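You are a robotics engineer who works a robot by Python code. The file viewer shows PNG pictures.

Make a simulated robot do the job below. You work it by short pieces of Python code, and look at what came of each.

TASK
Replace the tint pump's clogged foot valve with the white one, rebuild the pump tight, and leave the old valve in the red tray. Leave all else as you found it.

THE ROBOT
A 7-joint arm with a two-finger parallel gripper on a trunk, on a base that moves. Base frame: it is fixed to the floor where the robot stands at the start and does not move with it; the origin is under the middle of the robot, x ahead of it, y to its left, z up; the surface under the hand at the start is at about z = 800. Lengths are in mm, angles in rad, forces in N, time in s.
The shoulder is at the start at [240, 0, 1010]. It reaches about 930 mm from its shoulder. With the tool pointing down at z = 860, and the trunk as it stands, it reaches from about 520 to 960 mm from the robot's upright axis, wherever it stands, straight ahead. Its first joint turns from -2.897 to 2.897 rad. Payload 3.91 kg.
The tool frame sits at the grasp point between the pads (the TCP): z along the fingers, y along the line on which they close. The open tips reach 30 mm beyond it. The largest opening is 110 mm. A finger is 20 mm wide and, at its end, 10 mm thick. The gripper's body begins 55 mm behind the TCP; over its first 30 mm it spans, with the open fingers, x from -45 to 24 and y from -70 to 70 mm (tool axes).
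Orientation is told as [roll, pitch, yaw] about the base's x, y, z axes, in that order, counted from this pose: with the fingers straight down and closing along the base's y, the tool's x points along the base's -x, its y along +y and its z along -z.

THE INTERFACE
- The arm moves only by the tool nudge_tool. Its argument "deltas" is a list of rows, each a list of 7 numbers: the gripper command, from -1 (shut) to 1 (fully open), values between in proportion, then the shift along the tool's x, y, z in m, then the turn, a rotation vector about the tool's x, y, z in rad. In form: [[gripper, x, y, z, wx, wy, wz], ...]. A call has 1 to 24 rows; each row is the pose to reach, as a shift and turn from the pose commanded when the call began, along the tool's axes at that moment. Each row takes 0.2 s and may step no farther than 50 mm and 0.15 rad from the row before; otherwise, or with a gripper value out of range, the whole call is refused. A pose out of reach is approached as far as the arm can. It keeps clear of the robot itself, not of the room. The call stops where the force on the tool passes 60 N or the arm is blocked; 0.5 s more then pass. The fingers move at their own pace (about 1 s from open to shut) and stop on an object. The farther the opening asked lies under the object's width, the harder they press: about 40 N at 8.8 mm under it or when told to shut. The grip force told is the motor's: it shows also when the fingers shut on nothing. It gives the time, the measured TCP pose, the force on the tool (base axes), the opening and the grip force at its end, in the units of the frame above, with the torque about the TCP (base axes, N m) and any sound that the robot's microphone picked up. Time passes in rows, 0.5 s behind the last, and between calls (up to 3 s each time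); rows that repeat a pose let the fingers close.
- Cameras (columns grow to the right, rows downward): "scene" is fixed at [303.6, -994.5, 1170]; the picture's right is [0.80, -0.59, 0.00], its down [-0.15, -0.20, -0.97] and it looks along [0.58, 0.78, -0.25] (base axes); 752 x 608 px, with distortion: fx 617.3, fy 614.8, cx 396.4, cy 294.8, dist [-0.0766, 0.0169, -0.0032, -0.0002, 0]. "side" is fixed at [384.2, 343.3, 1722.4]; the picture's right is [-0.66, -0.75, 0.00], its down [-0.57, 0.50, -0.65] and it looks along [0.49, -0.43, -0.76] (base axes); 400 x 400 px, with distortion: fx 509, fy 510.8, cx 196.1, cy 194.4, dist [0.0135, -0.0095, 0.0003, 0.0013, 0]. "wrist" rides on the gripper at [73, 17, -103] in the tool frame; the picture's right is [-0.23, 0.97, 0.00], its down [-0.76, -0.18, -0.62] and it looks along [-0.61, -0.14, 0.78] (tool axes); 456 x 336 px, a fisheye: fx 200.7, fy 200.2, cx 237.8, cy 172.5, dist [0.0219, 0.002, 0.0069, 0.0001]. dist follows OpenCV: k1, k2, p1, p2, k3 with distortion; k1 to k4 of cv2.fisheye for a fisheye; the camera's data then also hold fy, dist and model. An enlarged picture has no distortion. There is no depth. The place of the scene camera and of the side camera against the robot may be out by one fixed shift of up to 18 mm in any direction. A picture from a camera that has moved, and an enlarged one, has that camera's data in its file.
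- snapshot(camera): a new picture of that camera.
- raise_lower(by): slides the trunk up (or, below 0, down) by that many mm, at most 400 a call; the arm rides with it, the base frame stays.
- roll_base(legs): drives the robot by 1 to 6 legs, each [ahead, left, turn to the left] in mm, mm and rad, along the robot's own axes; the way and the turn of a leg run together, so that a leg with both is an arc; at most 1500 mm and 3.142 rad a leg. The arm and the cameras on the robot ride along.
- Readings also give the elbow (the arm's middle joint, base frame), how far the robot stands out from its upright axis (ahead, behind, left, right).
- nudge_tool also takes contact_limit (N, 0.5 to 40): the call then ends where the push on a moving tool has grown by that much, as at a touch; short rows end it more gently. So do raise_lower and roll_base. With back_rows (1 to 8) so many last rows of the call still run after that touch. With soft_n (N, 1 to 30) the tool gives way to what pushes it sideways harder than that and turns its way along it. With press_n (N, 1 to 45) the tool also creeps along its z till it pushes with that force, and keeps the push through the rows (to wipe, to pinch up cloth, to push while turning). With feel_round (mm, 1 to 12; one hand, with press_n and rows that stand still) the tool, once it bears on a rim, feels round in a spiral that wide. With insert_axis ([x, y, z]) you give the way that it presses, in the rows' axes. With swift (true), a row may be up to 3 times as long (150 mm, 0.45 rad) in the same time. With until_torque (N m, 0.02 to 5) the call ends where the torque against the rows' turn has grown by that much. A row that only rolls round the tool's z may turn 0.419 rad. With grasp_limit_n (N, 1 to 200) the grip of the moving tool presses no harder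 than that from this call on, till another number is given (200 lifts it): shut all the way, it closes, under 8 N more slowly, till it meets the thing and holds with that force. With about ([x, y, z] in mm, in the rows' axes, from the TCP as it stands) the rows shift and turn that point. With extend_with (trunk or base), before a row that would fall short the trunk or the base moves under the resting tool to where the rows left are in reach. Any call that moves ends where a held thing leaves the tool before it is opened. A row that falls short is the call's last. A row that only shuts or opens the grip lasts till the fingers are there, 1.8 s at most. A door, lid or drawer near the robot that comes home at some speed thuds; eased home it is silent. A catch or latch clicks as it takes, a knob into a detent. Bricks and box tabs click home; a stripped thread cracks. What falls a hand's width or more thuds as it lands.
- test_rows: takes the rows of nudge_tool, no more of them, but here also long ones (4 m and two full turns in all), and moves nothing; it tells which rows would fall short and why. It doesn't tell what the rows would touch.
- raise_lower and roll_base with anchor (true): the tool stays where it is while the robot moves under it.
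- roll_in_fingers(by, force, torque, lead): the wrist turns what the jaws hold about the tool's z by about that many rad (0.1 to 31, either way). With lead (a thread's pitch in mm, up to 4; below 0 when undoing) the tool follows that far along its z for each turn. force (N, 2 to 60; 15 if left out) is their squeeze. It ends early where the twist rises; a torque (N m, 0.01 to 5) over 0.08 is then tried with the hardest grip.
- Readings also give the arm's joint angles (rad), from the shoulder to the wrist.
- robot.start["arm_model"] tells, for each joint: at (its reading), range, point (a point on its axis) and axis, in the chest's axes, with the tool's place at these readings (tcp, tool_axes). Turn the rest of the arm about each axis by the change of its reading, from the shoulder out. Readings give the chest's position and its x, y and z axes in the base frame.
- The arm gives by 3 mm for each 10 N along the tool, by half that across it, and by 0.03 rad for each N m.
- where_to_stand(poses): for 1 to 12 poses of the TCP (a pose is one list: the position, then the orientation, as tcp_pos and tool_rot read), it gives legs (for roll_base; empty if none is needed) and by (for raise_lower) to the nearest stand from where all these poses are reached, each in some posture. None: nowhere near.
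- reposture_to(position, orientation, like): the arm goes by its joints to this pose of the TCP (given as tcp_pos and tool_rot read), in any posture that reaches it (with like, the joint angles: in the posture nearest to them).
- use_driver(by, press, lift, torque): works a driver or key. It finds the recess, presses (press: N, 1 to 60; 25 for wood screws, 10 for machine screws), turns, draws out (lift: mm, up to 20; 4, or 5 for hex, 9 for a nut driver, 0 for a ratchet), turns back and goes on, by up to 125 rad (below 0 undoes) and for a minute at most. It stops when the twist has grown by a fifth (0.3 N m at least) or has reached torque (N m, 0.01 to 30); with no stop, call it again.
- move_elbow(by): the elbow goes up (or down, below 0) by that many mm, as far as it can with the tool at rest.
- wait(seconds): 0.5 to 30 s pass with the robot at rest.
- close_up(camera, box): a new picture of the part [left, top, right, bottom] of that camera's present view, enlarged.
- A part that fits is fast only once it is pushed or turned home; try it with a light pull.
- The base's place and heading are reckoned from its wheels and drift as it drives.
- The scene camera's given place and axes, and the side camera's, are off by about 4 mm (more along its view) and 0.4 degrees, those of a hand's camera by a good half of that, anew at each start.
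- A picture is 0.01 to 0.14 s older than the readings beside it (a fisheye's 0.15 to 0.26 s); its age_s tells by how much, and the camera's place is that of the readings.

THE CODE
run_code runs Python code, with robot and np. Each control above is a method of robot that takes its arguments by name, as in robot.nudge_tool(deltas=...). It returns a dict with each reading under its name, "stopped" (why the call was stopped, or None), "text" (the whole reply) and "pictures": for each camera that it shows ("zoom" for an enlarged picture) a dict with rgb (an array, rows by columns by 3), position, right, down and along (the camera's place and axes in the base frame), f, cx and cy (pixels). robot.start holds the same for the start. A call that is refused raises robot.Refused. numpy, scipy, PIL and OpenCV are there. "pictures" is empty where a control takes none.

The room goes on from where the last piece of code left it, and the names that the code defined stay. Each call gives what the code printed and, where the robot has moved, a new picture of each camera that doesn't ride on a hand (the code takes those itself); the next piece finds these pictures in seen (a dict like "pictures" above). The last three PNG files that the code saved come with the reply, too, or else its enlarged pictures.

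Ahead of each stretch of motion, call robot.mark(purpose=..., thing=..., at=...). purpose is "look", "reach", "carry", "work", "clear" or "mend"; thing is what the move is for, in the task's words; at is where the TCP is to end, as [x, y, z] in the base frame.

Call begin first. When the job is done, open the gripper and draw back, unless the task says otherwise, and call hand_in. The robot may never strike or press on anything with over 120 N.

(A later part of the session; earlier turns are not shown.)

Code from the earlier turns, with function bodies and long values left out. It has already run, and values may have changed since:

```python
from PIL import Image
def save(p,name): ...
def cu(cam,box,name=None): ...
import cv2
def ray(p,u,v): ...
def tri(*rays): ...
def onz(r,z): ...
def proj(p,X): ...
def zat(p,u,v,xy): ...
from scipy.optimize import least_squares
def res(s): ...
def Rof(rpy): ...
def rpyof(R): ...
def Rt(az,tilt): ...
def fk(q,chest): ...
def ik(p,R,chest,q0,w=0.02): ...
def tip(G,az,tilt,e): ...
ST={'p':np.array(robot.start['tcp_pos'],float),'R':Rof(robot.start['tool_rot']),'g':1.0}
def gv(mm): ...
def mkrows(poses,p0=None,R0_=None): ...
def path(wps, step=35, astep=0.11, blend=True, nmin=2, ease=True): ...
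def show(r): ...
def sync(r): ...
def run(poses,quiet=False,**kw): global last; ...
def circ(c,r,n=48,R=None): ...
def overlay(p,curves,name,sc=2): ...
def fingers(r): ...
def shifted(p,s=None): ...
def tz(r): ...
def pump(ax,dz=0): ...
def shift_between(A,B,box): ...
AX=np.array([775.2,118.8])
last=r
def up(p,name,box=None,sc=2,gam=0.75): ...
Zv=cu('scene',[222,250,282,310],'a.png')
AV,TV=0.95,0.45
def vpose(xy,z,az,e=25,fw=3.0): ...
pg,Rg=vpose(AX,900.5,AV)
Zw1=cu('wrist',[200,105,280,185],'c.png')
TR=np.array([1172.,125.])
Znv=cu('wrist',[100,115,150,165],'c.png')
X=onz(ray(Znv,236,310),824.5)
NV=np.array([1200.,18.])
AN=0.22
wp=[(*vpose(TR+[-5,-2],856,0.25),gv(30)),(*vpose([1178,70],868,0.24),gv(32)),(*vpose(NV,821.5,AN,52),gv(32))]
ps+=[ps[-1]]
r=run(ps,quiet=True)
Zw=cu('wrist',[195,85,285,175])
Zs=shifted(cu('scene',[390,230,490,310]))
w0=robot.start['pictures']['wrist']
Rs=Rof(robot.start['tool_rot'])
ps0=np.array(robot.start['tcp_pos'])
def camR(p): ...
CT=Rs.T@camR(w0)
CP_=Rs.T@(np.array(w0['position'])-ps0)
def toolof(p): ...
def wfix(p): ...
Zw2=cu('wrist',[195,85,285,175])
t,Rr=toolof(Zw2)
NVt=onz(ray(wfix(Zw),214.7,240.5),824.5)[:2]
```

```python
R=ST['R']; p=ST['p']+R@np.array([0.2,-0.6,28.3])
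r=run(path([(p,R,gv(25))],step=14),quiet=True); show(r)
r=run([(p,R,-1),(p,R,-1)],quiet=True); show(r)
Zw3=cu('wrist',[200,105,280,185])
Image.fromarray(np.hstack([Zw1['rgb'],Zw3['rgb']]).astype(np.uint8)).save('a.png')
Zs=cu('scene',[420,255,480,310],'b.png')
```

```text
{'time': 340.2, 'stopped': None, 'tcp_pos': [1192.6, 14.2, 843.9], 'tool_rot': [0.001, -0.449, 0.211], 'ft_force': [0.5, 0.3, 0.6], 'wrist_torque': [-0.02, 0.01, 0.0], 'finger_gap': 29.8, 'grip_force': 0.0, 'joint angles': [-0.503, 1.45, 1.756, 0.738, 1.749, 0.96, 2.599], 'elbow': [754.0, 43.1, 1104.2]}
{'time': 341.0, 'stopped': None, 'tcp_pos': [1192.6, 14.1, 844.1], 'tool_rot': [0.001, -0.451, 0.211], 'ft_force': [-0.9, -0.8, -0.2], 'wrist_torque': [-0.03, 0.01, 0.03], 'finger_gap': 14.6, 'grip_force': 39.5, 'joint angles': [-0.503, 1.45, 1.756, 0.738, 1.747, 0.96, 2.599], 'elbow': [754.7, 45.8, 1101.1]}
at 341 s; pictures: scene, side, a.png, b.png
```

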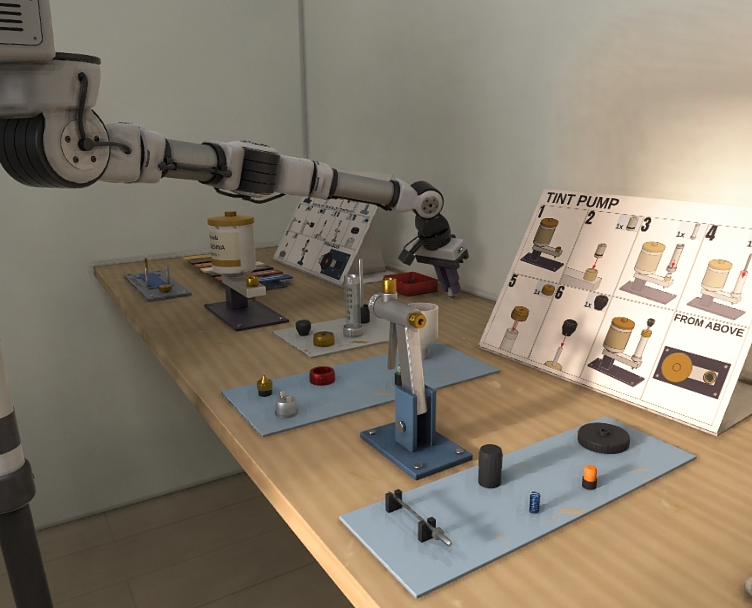

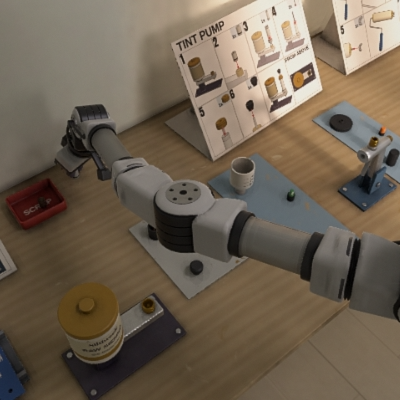

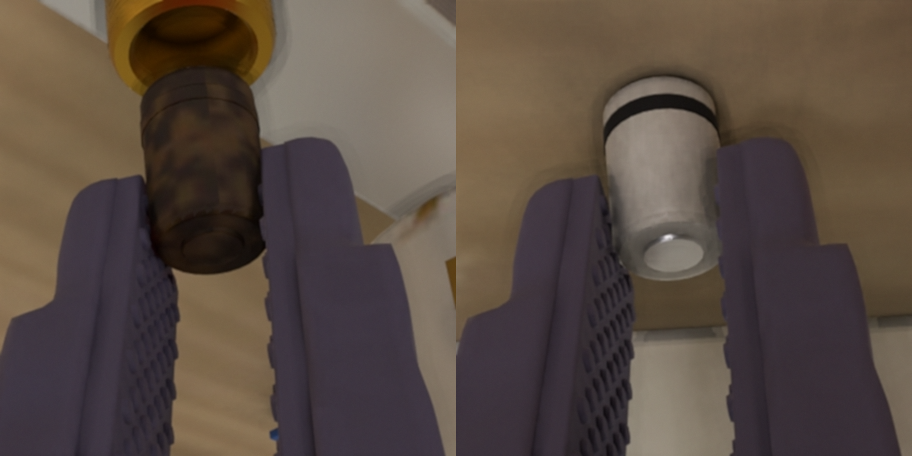

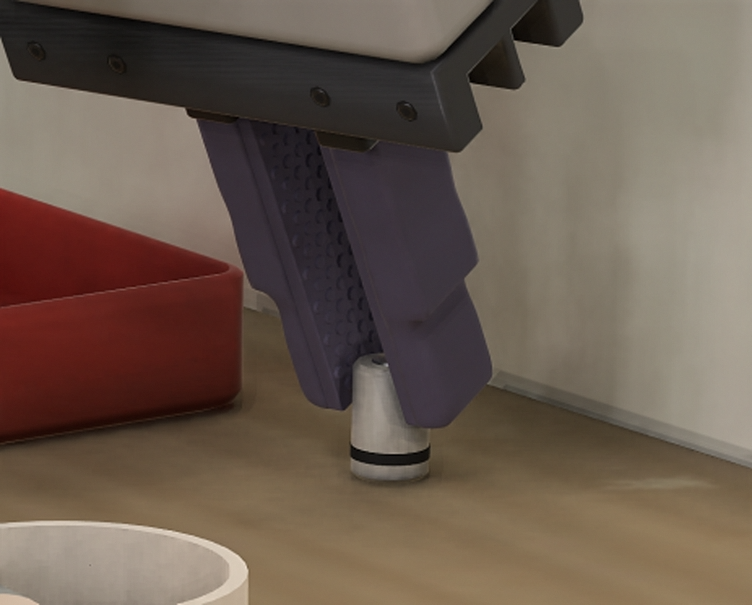

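```python
robot.mark(purpose='carry',thing='white foot valve, to its seat',at=pg.round().tolist())
wp=[(ST['p']+[-3,0,30],ST['R'],-1),(*vpose([1100,60],925,0.33),-1),(*vpose([890,95],950,0.72),-1),(*vpose(AX+[12,-6],938,AV),-1),(pg+[0,0,19],Rg,-1)]
ps=path(wp,step=36); ps+=[ps[-1]]*2
r=run(ps,quiet=True); show(r)
Zw4=cu('wrist',[200,105,280,185])
Image.fromarray(np.hstack([Zw1['rgb'],Zw4['rgb']]).astype(np.uint8)).save('a.png')
Zs=cu('scene',[222,240,282,300],'b.png')
Zd=cu('side',[115,265,185,335]); up(Zd,'c.png')
```

```text
{'time': 344.7, 'stopped': None, 'tcp_pos': [771.3, 113.9, 940.5], 'tool_rot': [-0.002, -0.448, 0.943], 'ft_force': [0.5, -0.3, -0.6], 'wrist_torque': [0.02, 0.03, -0.03], 'finger_gap': 14.6, 'grip_force': 39.4, 'joint angles': [-1.611, 1.831, 1.759, 2.403, 1.988, 1.339, 1.316], 'elbow': [446.3, 250.4, 1236.6]}
at 345 s; pictures: scene, side, a.png, b.png, c.png
```

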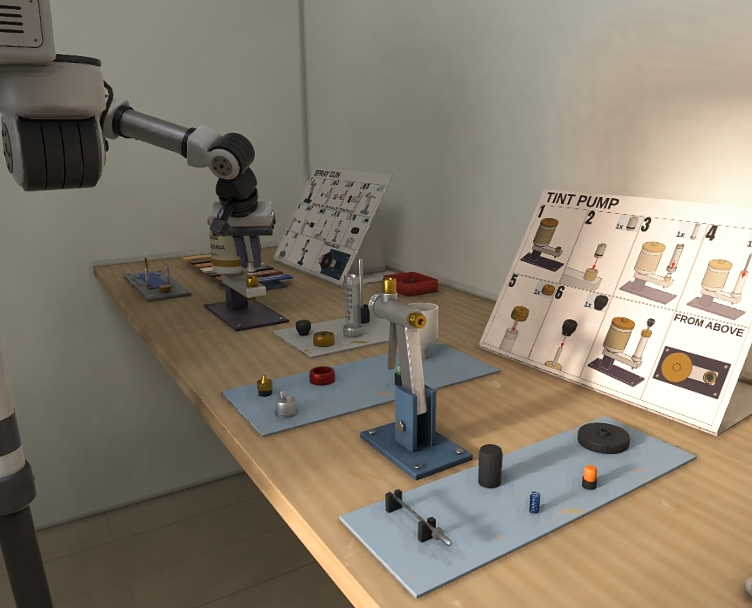

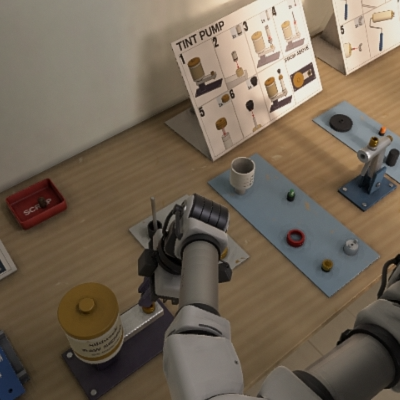

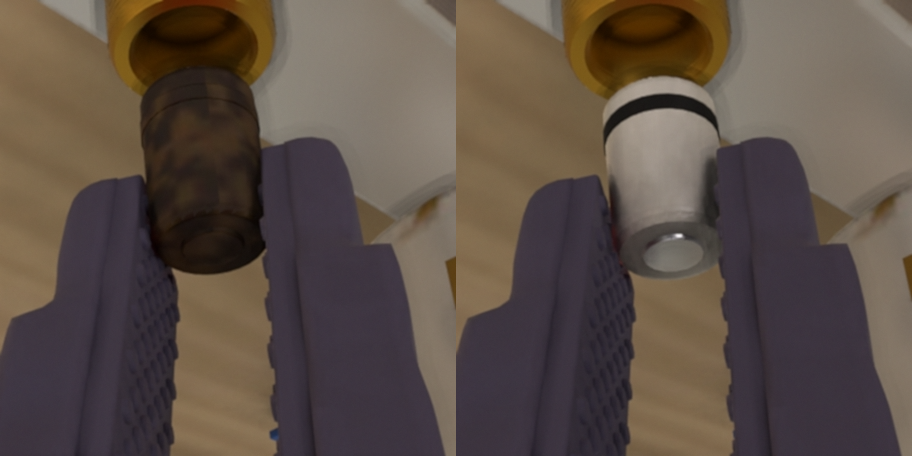

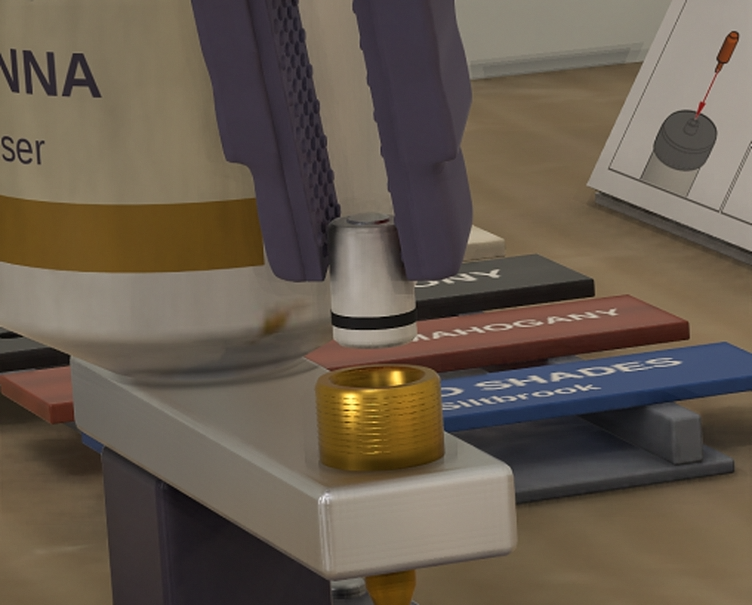

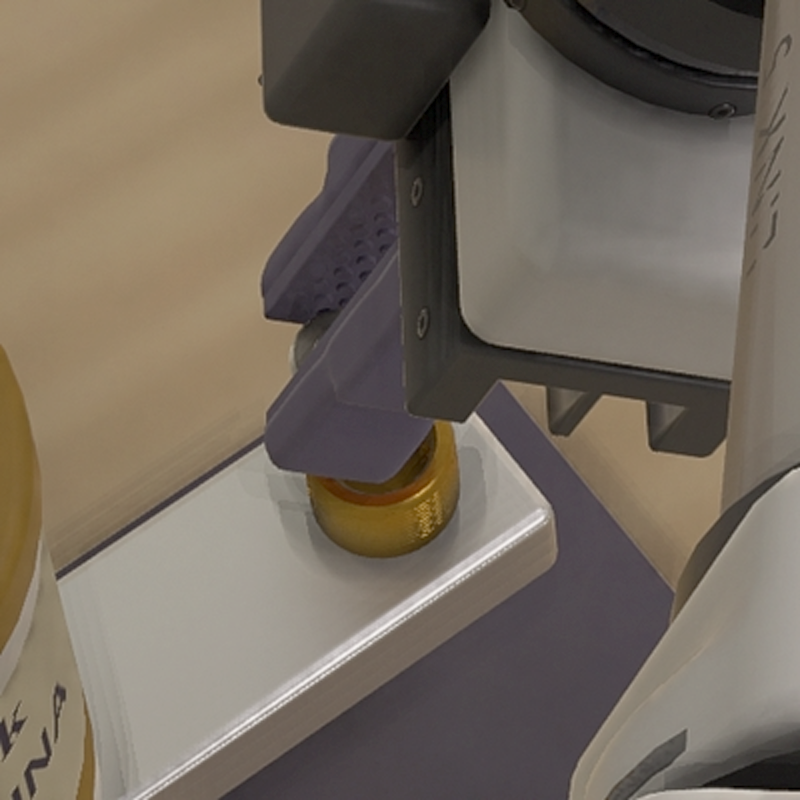

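```python
Zw5=cu('wrist',[205,85,269,149]); Zs5=cu('scene',[222,250,282,310])
def grid(p,name,box,sc,gam=0.7,step=20):
    im=np.asarray(p['rgb']).astype(np.uint8)[box[1]:box[3],box[0]:box[2]]
    im=cv2.resize(im,None,fx=sc,fy=sc,interpolation=cv2.INTER_CUBIC); im=np.ascontiguousarray((255*(im/255.)**gam).astype(np.uint8))
    Image.fromarray(im).save(name)
grid(Zw5,'a.png',(60,40,360,340),3)
grid(Zs5,'b.png',(290,90,470,380),4)
```

```text
at 345 s; pictures: a.png, b.png
```

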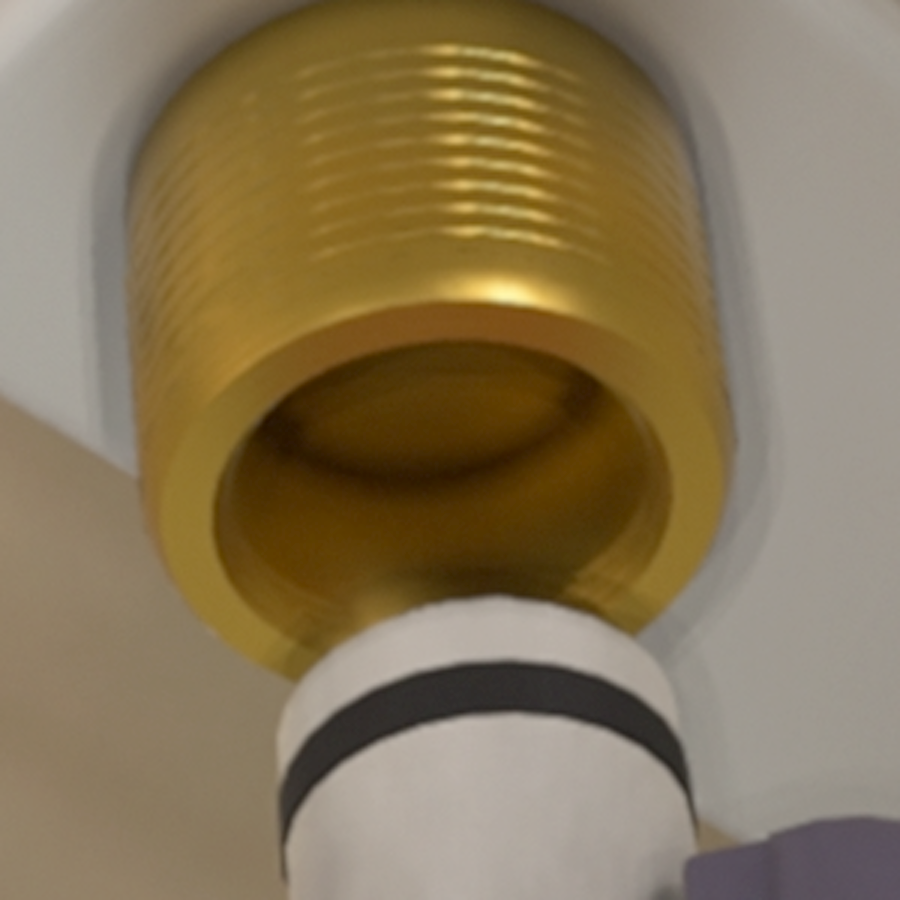

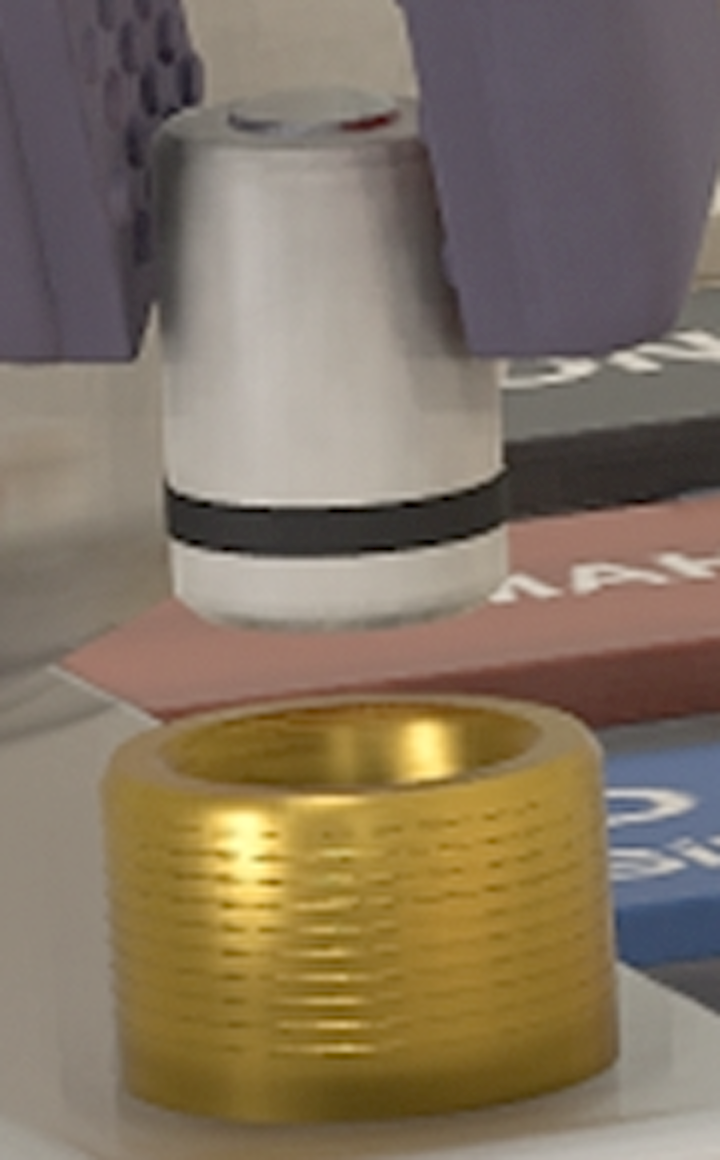

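```python
def unc(pts,box,sc): return np.array([[(u+0.5)/sc-0.5+box[0],(v+0.5)/sc-0.5+box[1]] for u,v in pts])
def dcurve(p,c,pts):
    uv=proj(p,c); a=uv[:-1]; b=uv[1:]; out=[]
    cen=uv[:-1].mean(0)
    for q in pts:
        t=np.clip(((q-a)*(b-a)).sum(1)/((b-a)**2).sum(1),0,1); n=a+(b-a)*t[:,None]; d=np.linalg.norm(n-q,axis=1); i=d.argmin()
        out.append(d[i]*np.sign(np.linalg.norm(q-cen)-np.linalg.norm(n[i]-cen)))
    return np.array(out)
bw=unc([(213,520),(222,470),(260,413),(350,358),(460,338),(560,355),(640,415),(672,495),(655,560),(235,595),(280,645)],(60,40),3)
vw=unc([(284,860),(300,810),(350,765),(430,724),(515,711),(600,728),(660,765),(692,815)],(60,40),3)
bs=unc([(160,760),(200,730),(350,703),(480,708),(541,738),(480,768),(350,788),(220,783)],(290,90),4)
vs=unc([(167,482),(200,497),(260,507),(340,508),(420,500),(480,484),(506,468)],(290,90),4)
Pw=Zw5; Ps=shifted(Zs5)
def fit(pw,ps_,r,x0):
    f=least_squares(lambda x:np.r_[dcurve(Pw,circ(x[:3],r if r else x[3],200),pw)/8,dcurve(Ps,circ(x[:3],r if r else x[3],200),ps_)/5],x0)
    return f.x.round(2),np.round(np.std(f.fun),2)
# align the two cameras on the rim first
fw=least_squares(lambda x:dcurve(Pw,circ([x[0],x[1],889.8],x[2],200),bw),[*AX,9.2]); print('rim wrist',fw.x,np.std(fw.fun))
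B=np.array([fw.x[0],fw.x[1],889.8])
fs=least_squares(lambda x:dcurve(Ps,circ(B+x[0]*np.array(Ps['right'])+x[1]*np.array(Ps['down']),x[2],200),bs),[0,0,9.2]); print(fs.x,np.std(fs.fun))
Ps=dict(Ps); Ps['position']=Ps['position']-fs.x[0]*np.array(Ps['right'])-fs.x[1]*np.array(Ps['down'])
x,e=fit(vw,vs,None,[*B[:2],902,8.1]); print(x,e,x[:3]-B)
x,e=fit(vw,vs,8.15,[*B[:2],902]); print(x,e,x[:3]-B)
```

```text
rim wrist [776.6149665  120.0166889    9.31068574] 0.8547135533126868
[-2.91855743  0.43052364  9.11165569] 0.35530042030153275
[779.72 124.21 902.57   8.29] 0.38 [ 3.1050335  4.1933111 12.77     ]
[779.57 124.05 902.58] 0.39 [ 2.9550335  4.0333111 12.78     ]
at 345 s; pictures: none, as the robot has not moved
```

```python
def ov2(p,sets,name,box,sc,gam=0.7):
    im=np.asarray(p['rgb']).astype(np.uint8)[box[1]:box[3],box[0]:box[2]]
    im=cv2.resize(im,None,fx=sc,fy=sc,interpolation=cv2.INTER_CUBIC); im=np.ascontiguousarray((255*(im/255.)**gam).astype(np.uint8))
    for col,cs in sets:
        for c in cs:
            uv=(proj(p,c)-np.array(box[:2])+0.5)*sc-0.5
            cv2.polylines(im,[np.round(uv*16).astype(np.int32)],False,col,1,cv2.LINE_AA,4)
    Image.fromarray(im).save(name)
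fz=least_squares(lambda z:dcurve(Ps,circ([*B[:2],z[0]],8.15,200),vs),[902]); print(fz.x,fz.fun.round(1))
sets=[((0,255,0),[circ(B,9.2),circ(B-[0,0,15.8],12),circ([*B[:2],fz.x[0]],8.15),circ([*B[:2],fz.x[0]+17.8],7.5)]),((255,0,0),[circ(x,8.15),circ(x+[0,0,17.8],7.5)])]
ov2(Pw,sets,'a.png',(0,0,456,456),2); ov2(Ps,sets,'b.png',(290,90,470,380),4)
print(Pw['position'],toolof(Pw)[0])
```

```text
[903.45181605] [-1.1 -0.7  0.1  0.4  0.5  0.1  0.4]
[ 694.    34.6 1001.5] [772.65315609 113.15307318 940.71459278]
at 345 s; pictures: a.png, b.png
```

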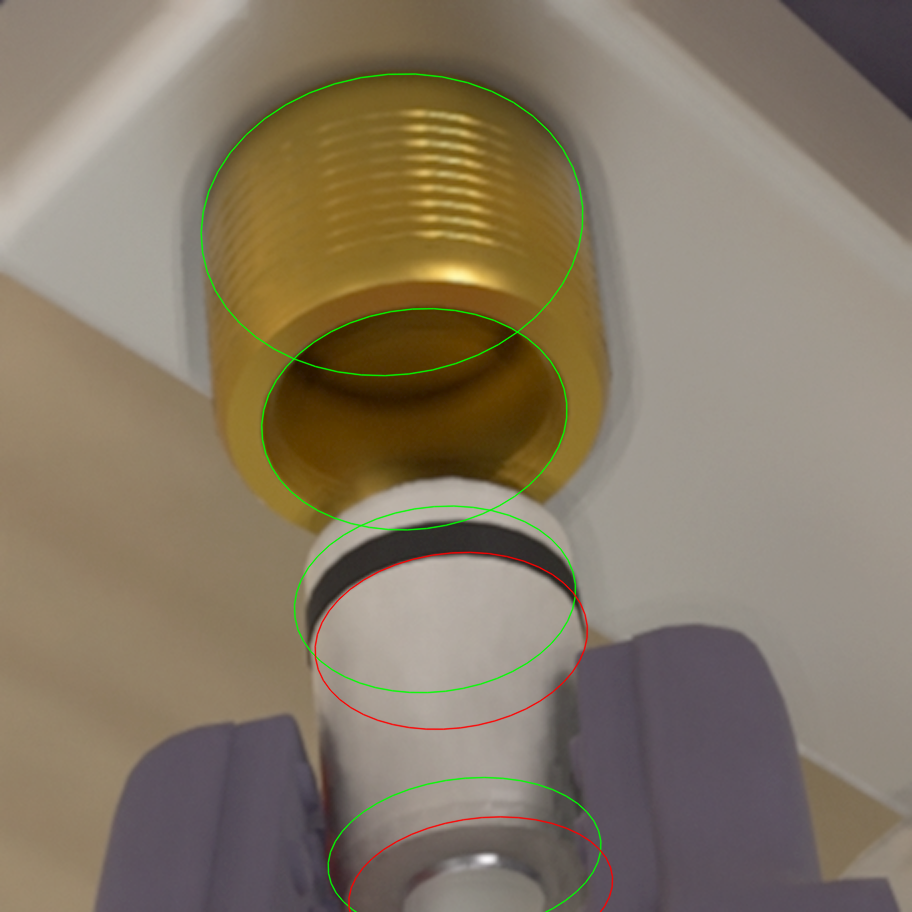

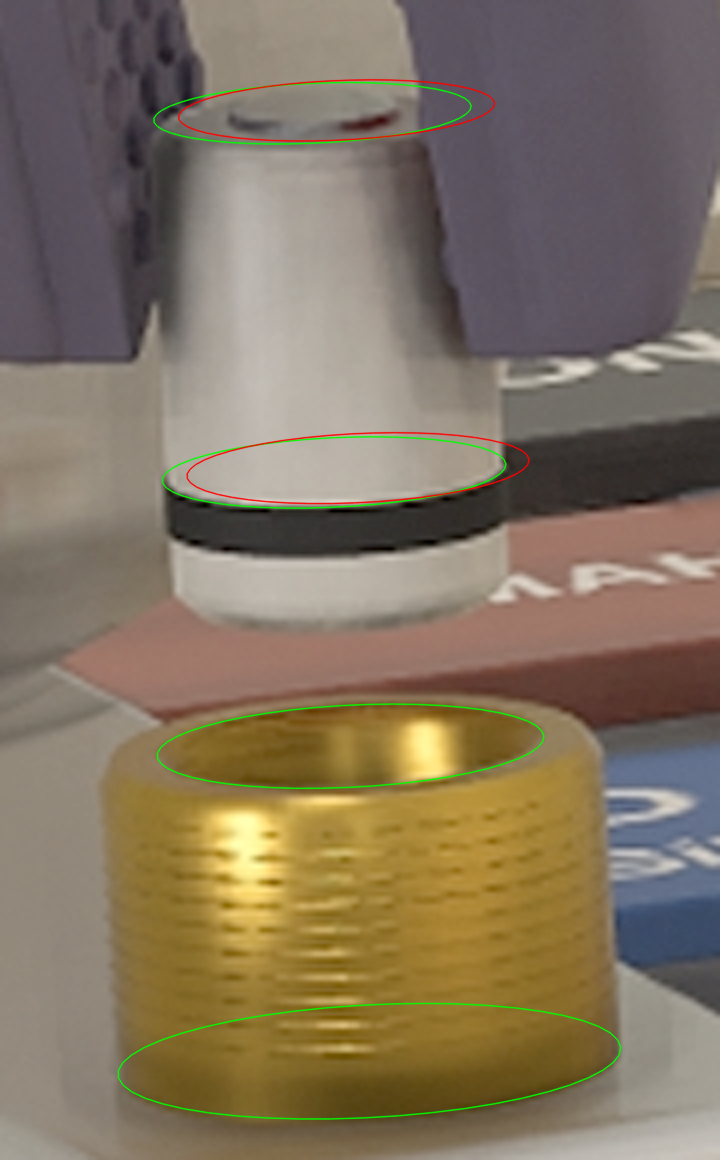

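```python
r=robot.wait(seconds=0.5); show(r); last=r
Zw6=cu('wrist',[205,85,269,149]); Zs6=cu('scene',[222,250,282,310])
Pw6=dict(Pw); Pw6['rgb']=Zw6['rgb']; Ps6=dict(Ps); Ps6['rgb']=Zs6['rgb']
ov2(Pw6,sets,'a.png',(0,0,456,456),2); ov2(Ps6,sets,'b.png',(290,90,470,380),4)
print(Zw6['position'],Zw6['age_s'])
```

```text
{'time': 345.2, 'stopped': None, 'tcp_pos': [771.5, 113.8, 940.8], 'tool_rot': [-0.002, -0.448, 0.943], 'ft_force': [0.0, 0.1, -0.3], 'wrist_torque': [0.01, -0.04, 0.03], 'finger_gap': 14.6, 'grip_force': 40.7, 'joint angles': [-1.611, 1.831, 1.758, 2.403, 1.986, 1.339, 1.316], 'elbow': [446.3, 250.4, 1236.6]}
[ 694.2   34.6 1001.8] 0.232
at 345 s; pictures: scene, side, a.png, b.png
```

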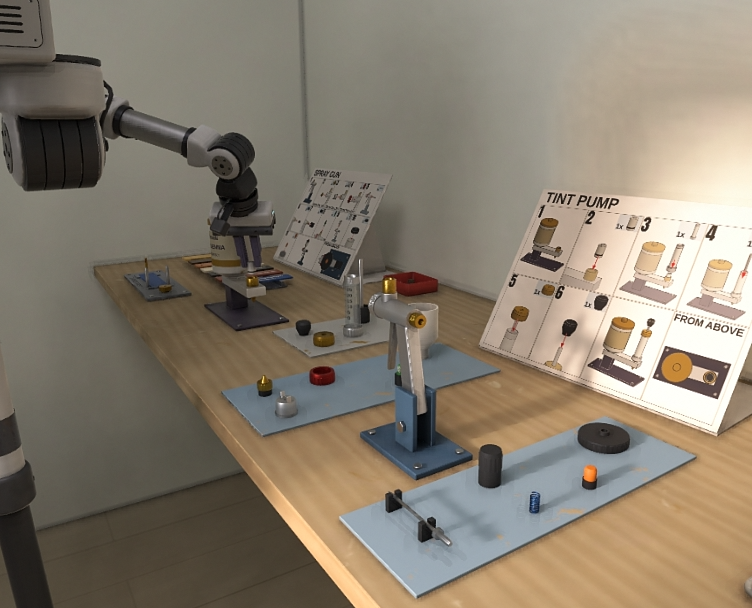

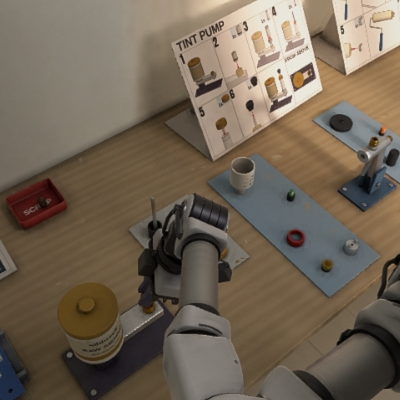

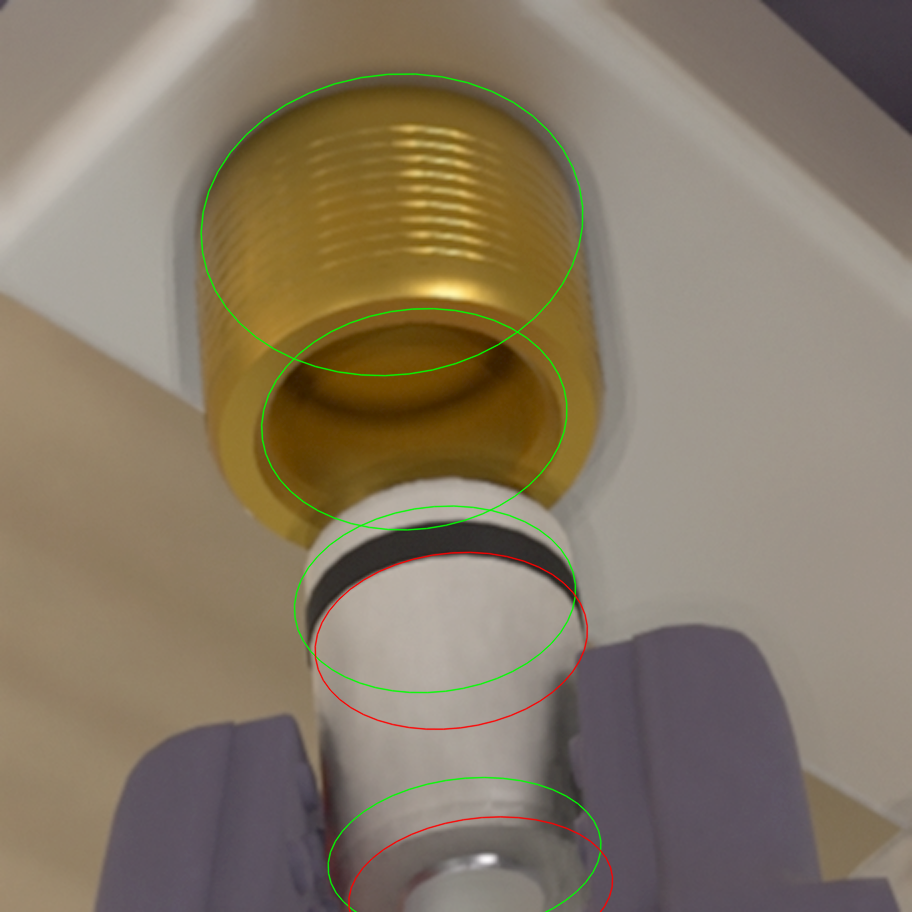

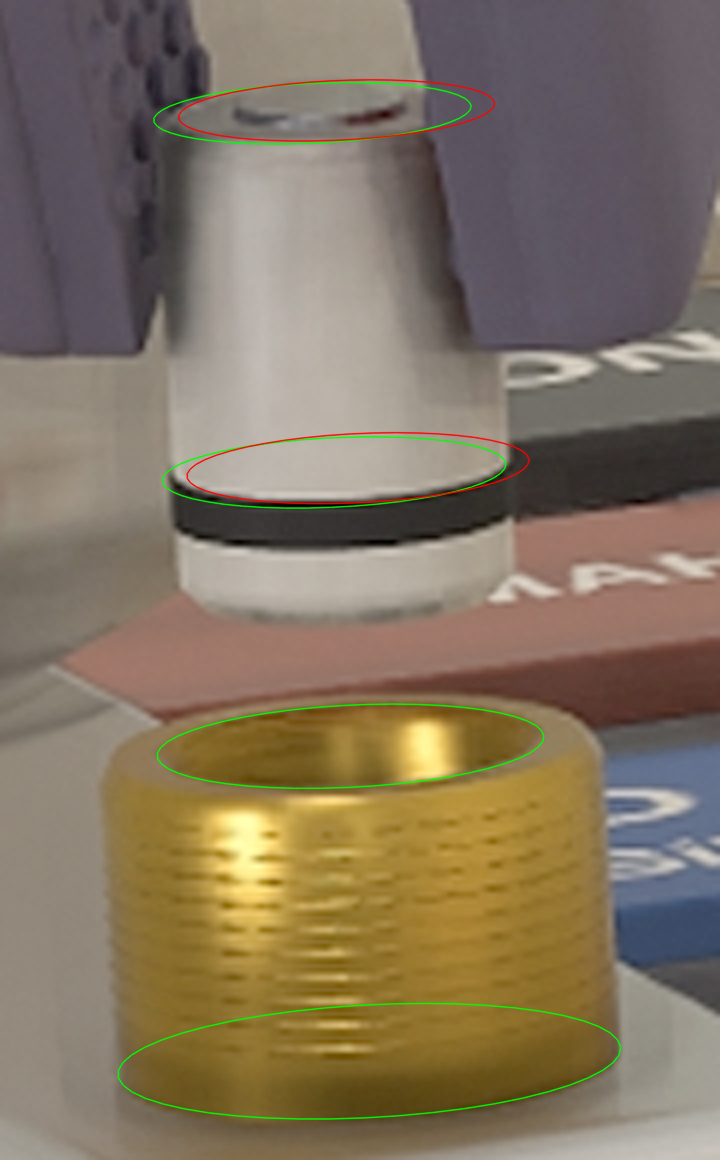

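```python
bw2=bw+[-3,8]; vs2=vs+[1.5,-1.5]; Pw=Zw6; Ps=shifted(Zs6)
fw=least_squares(lambda x:dcurve(Pw,circ([x[0],x[1],889.8],x[2],200),bw2),[*AX,9.2]); print('rim wrist',fw.x)
B=np.array([fw.x[0],fw.x[1],889.8])
fs=least_squares(lambda x:dcurve(Ps,circ(B+x[0]*np.array(Ps['right'])+x[1]*np.array(Ps['down']),x[2],200),bs),[0,0,9.2])
Ps['position']=Ps['position']-fs.x[0]*np.array(Ps['right'])-fs.x[1]*np.array(Ps['down'])
x,e=fit(vw,vs2,8.15,[*B[:2],902]); off=x[:3]-B; print(off,e)
assert np.linalg.norm(off[:2]-[1.6,2.9])<1.2
p=ST['p']-[off[0],off[1],0]; R=ST['R']
r=run([(p+[0,0,-d],R,-1) for d in (1.5,4,6,8,10,12,14)],contact_limit=4,quiet=True); show(r)
r=robot.wait(seconds=0.5); show(r); print(r['mean force'])
Zw7=cu('wrist',[200,105,280,185],'a.png'); Zs7=cu('scene',[222,250,282,310],'b.png')
```

```text
rim wrist [778.32434634 120.80657194   9.42234844]
[ 1.86565366  3.13342806 13.18      ] 0.07
{'time': 347.0, 'stopped': None, 'tcp_pos': [770.0, 111.1, 927.3], 'tool_rot': [-0.002, -0.448, 0.943], 'ft_force': [0.4, 0.6, -0.4], 'wrist_torque': [0.01, 0.01, 0.02], 'finger_gap': 14.6, 'grip_force': 40.2, 'joint angles': [-1.597, 1.813, 1.798, 2.409, 2.03, 1.335, 1.292], 'elbow': [448.6, 251.4, 1225.6]}
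{'time': 347.5, 'stopped': None, 'tcp_pos': [770.0, 111.1, 927.1], 'tool_rot': [-0.002, -0.448, 0.943], 'ft_force': [-0.8, 0.2, 0.5], 'wrist_torque': [-0.01, 0.01, -0.03], 'finger_gap': 14.6, 'grip_force': 39.8, 'joint angles': [-1.597, 1.813, 1.798, 2.407, 2.03, 1.335, 1.292], 'elbow': [448.6, 251.4, 1225.6]}
[-0.16, 0.06, -0.29]
at 348 s; pictures: scene, side, a.png, b.png
```

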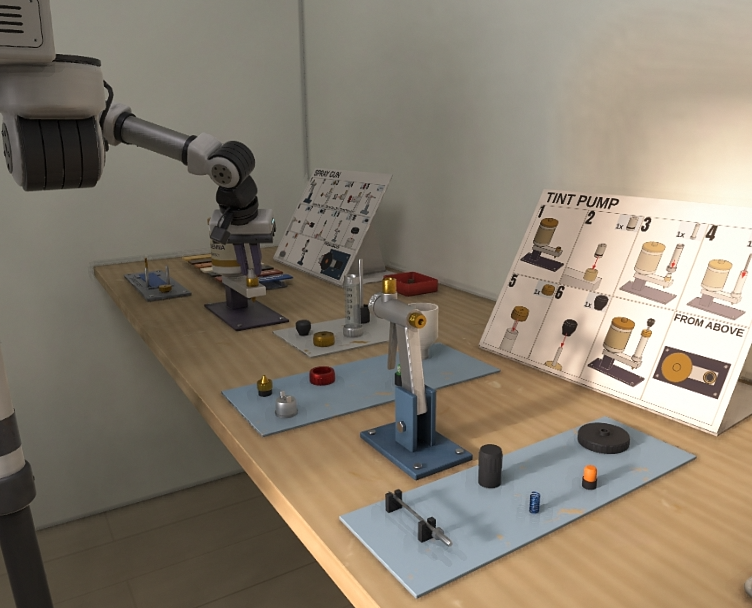

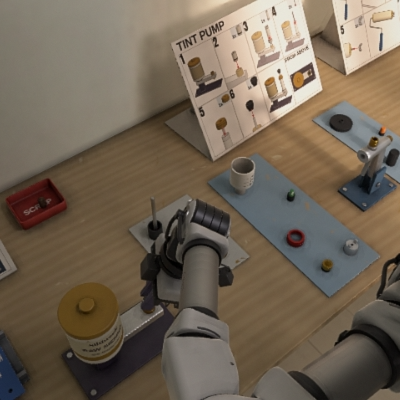

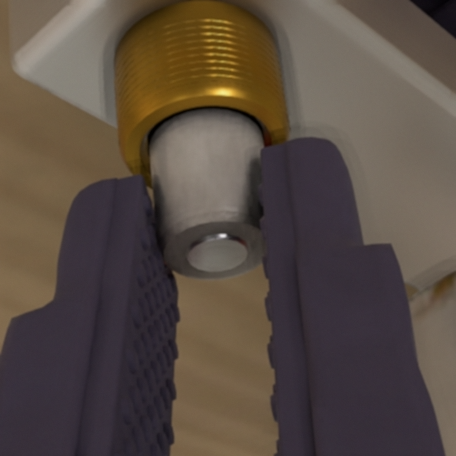

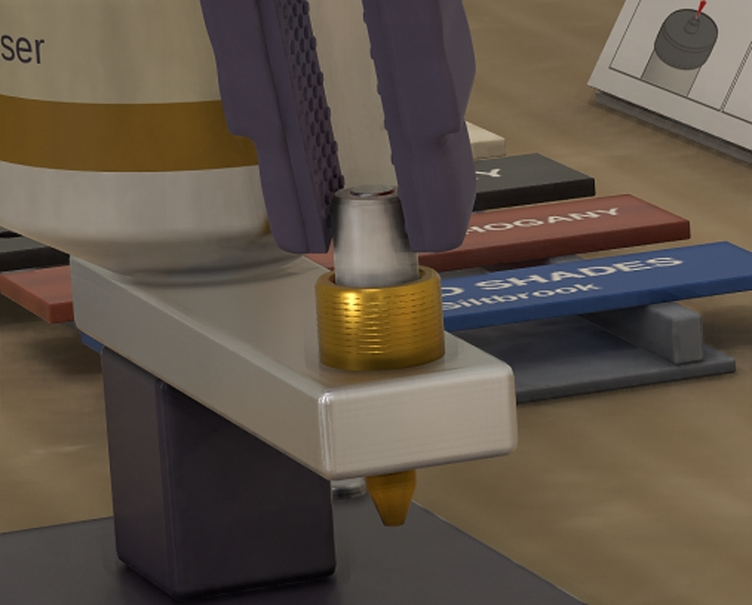

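```python
robot.mark(purpose='work',thing='white foot valve: press home',at=[770,111,924])
p=ST['p'].copy()
r=run([(p+[0,0,-d],R,-1) for d in (1.2,2.4,3.6,4.8,6,7,8,8,8)],contact_limit=22,quiet=True); print(r['text'])
Zs7=cu('scene',[222,250,282,310],'b.png')
```

```text
time: 349.5
tcp_pos: [769.5, 109.7, 924.3]
tool_rot: [-0.002, -0.456, 0.945]
ft_force: [-1.4, -1.1, 12.0]
mean force: [-2.03, -0.73, 13.01]
wrist_torque: [0.07, -0.03, 0.0]
finger_gap: 14.6
grip_force: 39.9
joint angles: [-1.592, 1.808, 1.81, 2.409, 2.047, 1.335, 1.281]
elbow: [449.2, 252.3, 1228.1]
joints allow a turn about the tool's z of: [0.873, -4.712]
trunk travel left (down, up): [-667.0, 16.0]
robot x, y, heading: [186.8, -100.7, 0.008]
stands out: [628.0, 340.0, 427.0, 340.0]
chest position: [326.4, -100.8, 1149.2]
chest axes: [[1.0, 0.0058, 0.0009], [-0.0058, 1.0, 0.0004], [-0.0009, -0.0004, 1.0]]
at 350 s; pictures: scene, side, b.png
```

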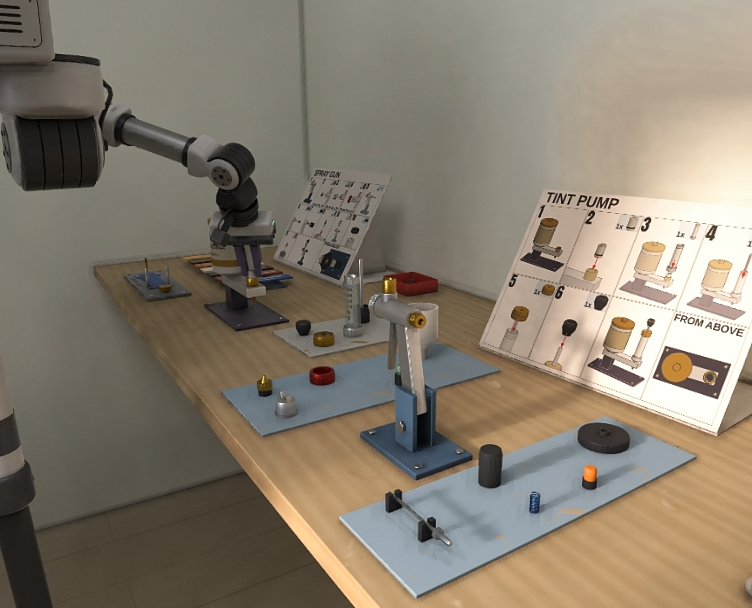

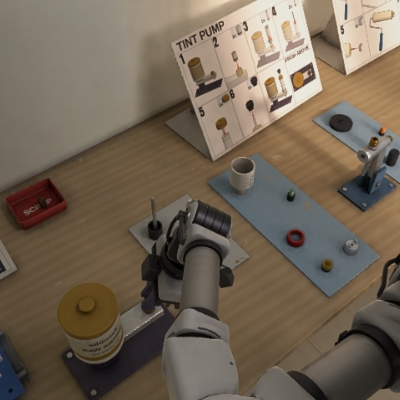

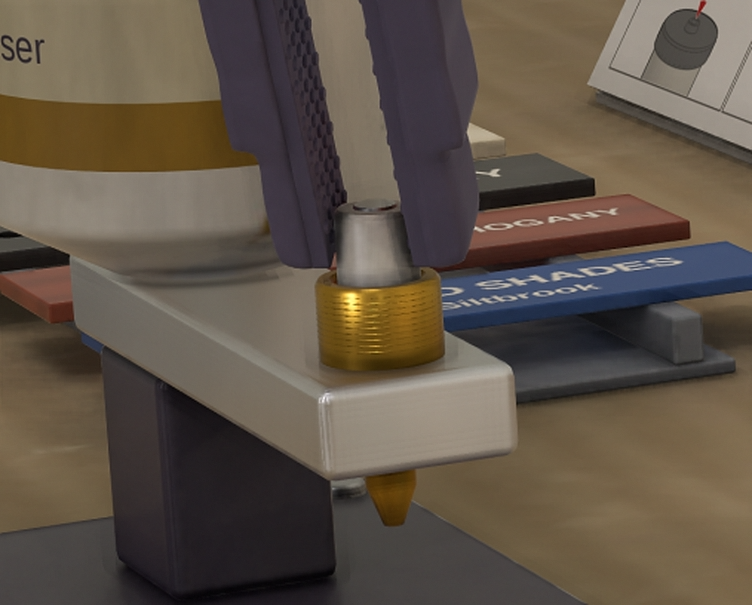

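```python
robot.mark(purpose='work',thing='white foot valve: light pull',at=[770,111,926])
r=run([(p+[0,0,-d],R,-1) for d in (5,3,2,1.3,1.3,1.3,1.3)],quiet=True); print(r['text'])
Zs8=cu('scene',[222,250,282,310])
im=np.hstack([np.asarray(z['rgb'])[170:300,310:450] for z in (Zv,Zs7,Zs8)]).astype(np.uint8)
Image.fromarray(cv2.resize(im,None,fx=3,fy=3,interpolation=cv2.INTER_CUBIC)).save('a.png')
```

```text
time: 351.0
tcp_pos: [768.9, 109.1, 926.1]
tool_rot: [-0.001, -0.447, 0.944]
ft_force: [-0.2, -0.7, -0.3]
mean force: [-0.41, 0.5, -0.07]
wrist_torque: [-0.02, 0.0, 0.0]
finger_gap: 14.6
grip_force: 40.2
joint angles: [-1.595, 1.813, 1.801, 2.409, 2.032, 1.335, 1.286]
elbow: [446.8, 253.7, 1227.7]
joints allow a turn about the tool's z of: [0.873, -4.712]
trunk travel left (down, up): [-667.0, 16.0]
robot x, y, heading: [186.8, -100.7, 0.008]
stands out: [628.0, 340.0, 427.0, 340.0]
chest position: [326.8, -99.2, 1149.3]
chest axes: [[1.0, 0.0058, 0.0], [-0.0058, 1.0, 0.0], [0.0, 0.0, 1.0]]
at 351 s; pictures: scene, side, a.png
```

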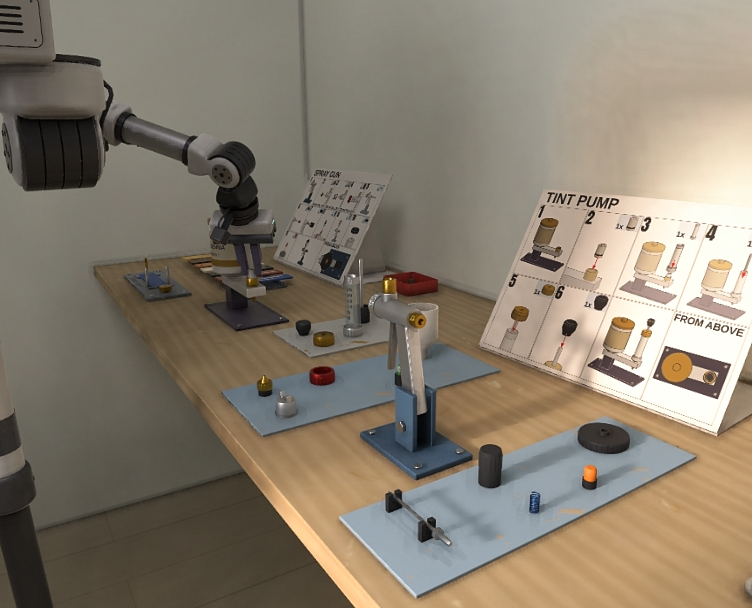

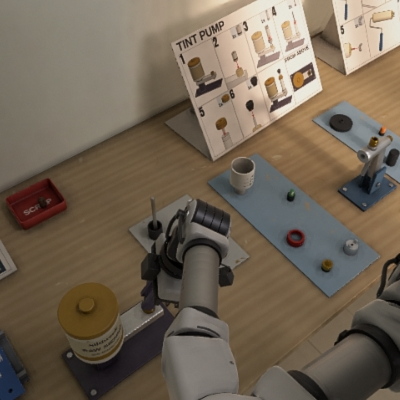

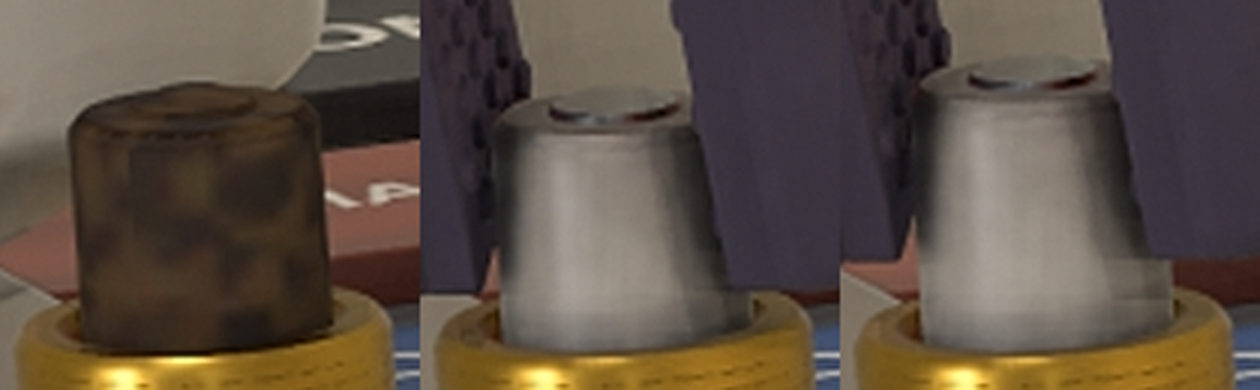

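```python
robot.mark(purpose='work',thing='white foot valve: press home again',at=[770,111,924])
r=run([(p+[0,0,d],R,-1) for d in (2,6,10,10,6,2,-0.5,-1.8,-1.8,-1.8)],quiet=True); show(r); print(r.get('mean force'), 'heard' in r['text'])
r=run([(p+[0,0,-d],R,-1) for d in (3,4.5,6,7.5,9,10.5,11.5,11.5,11.5)],contact_limit=28,quiet=True); show(r); print(r.get('mean force'), 'heard' in r['text'])
Zs7=cu('scene',[222,250,282,310])
if not r['stopped']:
    r=run([(p+[0,0,-d],R,-1) for d in (7,4,2.8,2.2,2.2,2.2,2.2)],quiet=True); show(r); print(r.get('mean force'), 'heard' in r['text'])
Zs8=cu('scene',[222,250,282,310])
im=np.hstack([np.asarray(z['rgb'])[170:300,310:450] for z in (Zv,Zs7,Zs8)]).astype(np.uint8)
Image.fromarray(cv2.resize(im,None,fx=3,fy=3,interpolation=cv2.INTER_CUBIC)).save('a.png')
```

```text
{'time': 353.1, 'stopped': None, 'tcp_pos': [770.0, 111.0, 925.1], 'tool_rot': [-0.001, -0.447, 0.944], 'ft_force': [-0.8, 0.0, -0.1], 'wrist_torque': [0.02, 0.05, 0.02], 'finger_gap': 14.6, 'grip_force': 39.5, 'joint angles': [-1.593, 1.815, 1.805, 2.407, 2.033, 1.332, 1.286], 'elbow': [450.6, 251.9, 1228.9]}
[-0.48, 0.13, 0.11] False
{'time': 355.1, 'stopped': None, 'tcp_pos': [769.2, 110.3, 923.1], 'tool_rot': [-0.002, -0.459, 0.943], 'ft_force': [-1.7, -1.0, 20.2], 'wrist_torque': [0.08, -0.03, 0.06], 'finger_gap': 14.6, 'grip_force': 39.9, 'joint angles': [-1.588, 1.812, 1.813, 2.409, 2.053, 1.333, 1.276], 'elbow': [451.9, 253.4, 1227.4]}
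[-1.82, -0.69, 20.38] False
{'time': 356.6, 'stopped': None, 'tcp_pos': [768.6, 110.5, 926.2], 'tool_rot': [-0.002, -0.448, 0.944], 'ft_force': [0.1, 0.3, -0.7], 'wrist_torque': [-0.01, -0.01, 0.03], 'finger_gap': 14.6, 'grip_force': 40.2, 'joint angles': [-1.595, 1.817, 1.805, 2.407, 2.033, 1.328, 1.286], 'elbow': [450.7, 252.4, 1229.6]}
[0.13, 0.19, -0.03] False
at 357 s; pictures: scene, side, a.png
```

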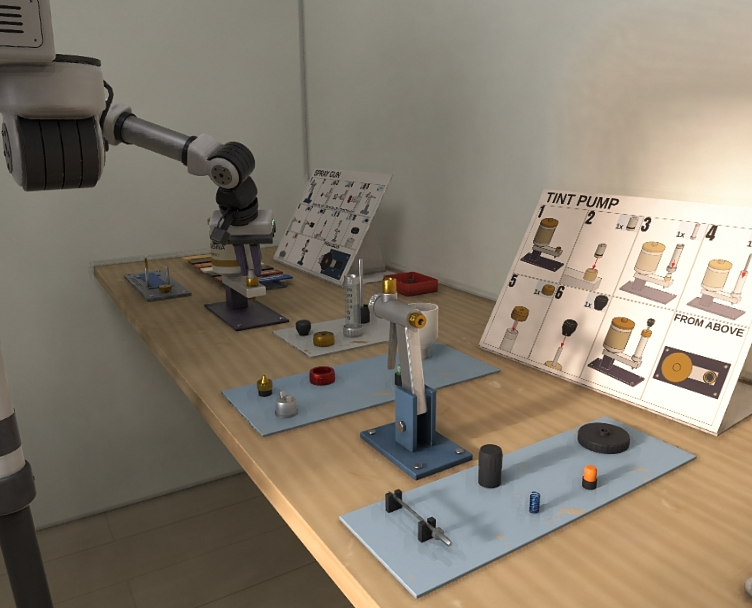

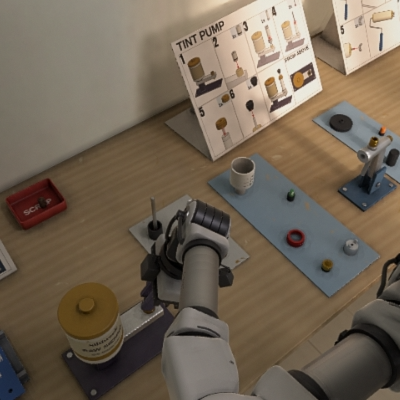

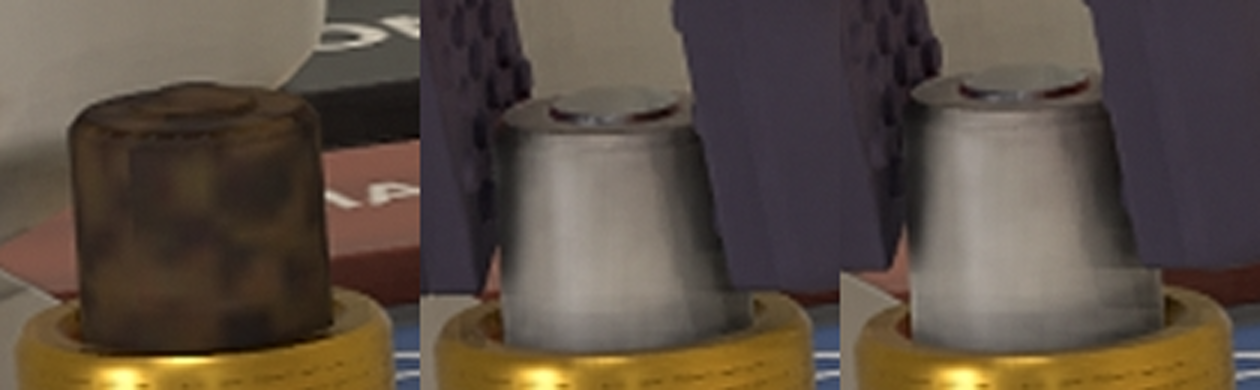

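```python
robot.mark(purpose='carry',thing='white foot valve: seat it',at=[770,111,924])
r=run([(p+[0,0,-d],R,-1) for d in (3.3,4.0)],quiet=True)
robot.mark(purpose='clear',thing='white foot valve',at=[762,100,955])
r=run([(ST['p'],R,gv(28))],quiet=True)
robot.mark(purpose='reach',thing='pump barrel',at=[881,-81,910])
pb=np.array([880.6,-80.8,910.]); YB=1.9
ps=path([(ST['p']+[-5,-8,30],R,gv(32)),([830,10,990],Rt(1.4,0.22),gv(42)),(pb+[-2,3,58],Rt(YB-0.03,0.01),gv(44)),(pb+[0,0,35],Rt(YB,0),gv(44)),(pb,Rt(YB,0),gv(40))],step=28,astep=0.11); ps+=[ps[-1]]
r=run(ps,quiet=True); show(r)
Zw=cu('wrist',[185,95,295,205])
overlay(Zw,[circ([*pb[:2],915],14),circ([*pb[:2],819],18.4)]+fingers(last),'a.png')
Zs8=cu('scene',[222,250,282,310],'b.png')
```

```text
{'time': 361.6, 'stopped': None, 'tcp_pos': [879.2, -80.7, 909.8], 'tool_rot': [-0.001, 0.001, 1.895], 'ft_force': [0.3, 0.6, -0.3], 'wrist_torque': [-0.01, -0.03, -0.01], 'finger_gap': 39.7, 'grip_force': 0.1, 'joint angles': [-1.014, 1.653, 1.721, 1.976, 1.555, 1.401, 0.297], 'elbow': [643.8, 188.3, 1178.1]}
at 362 s; pictures: scene, side, a.png, b.png
```

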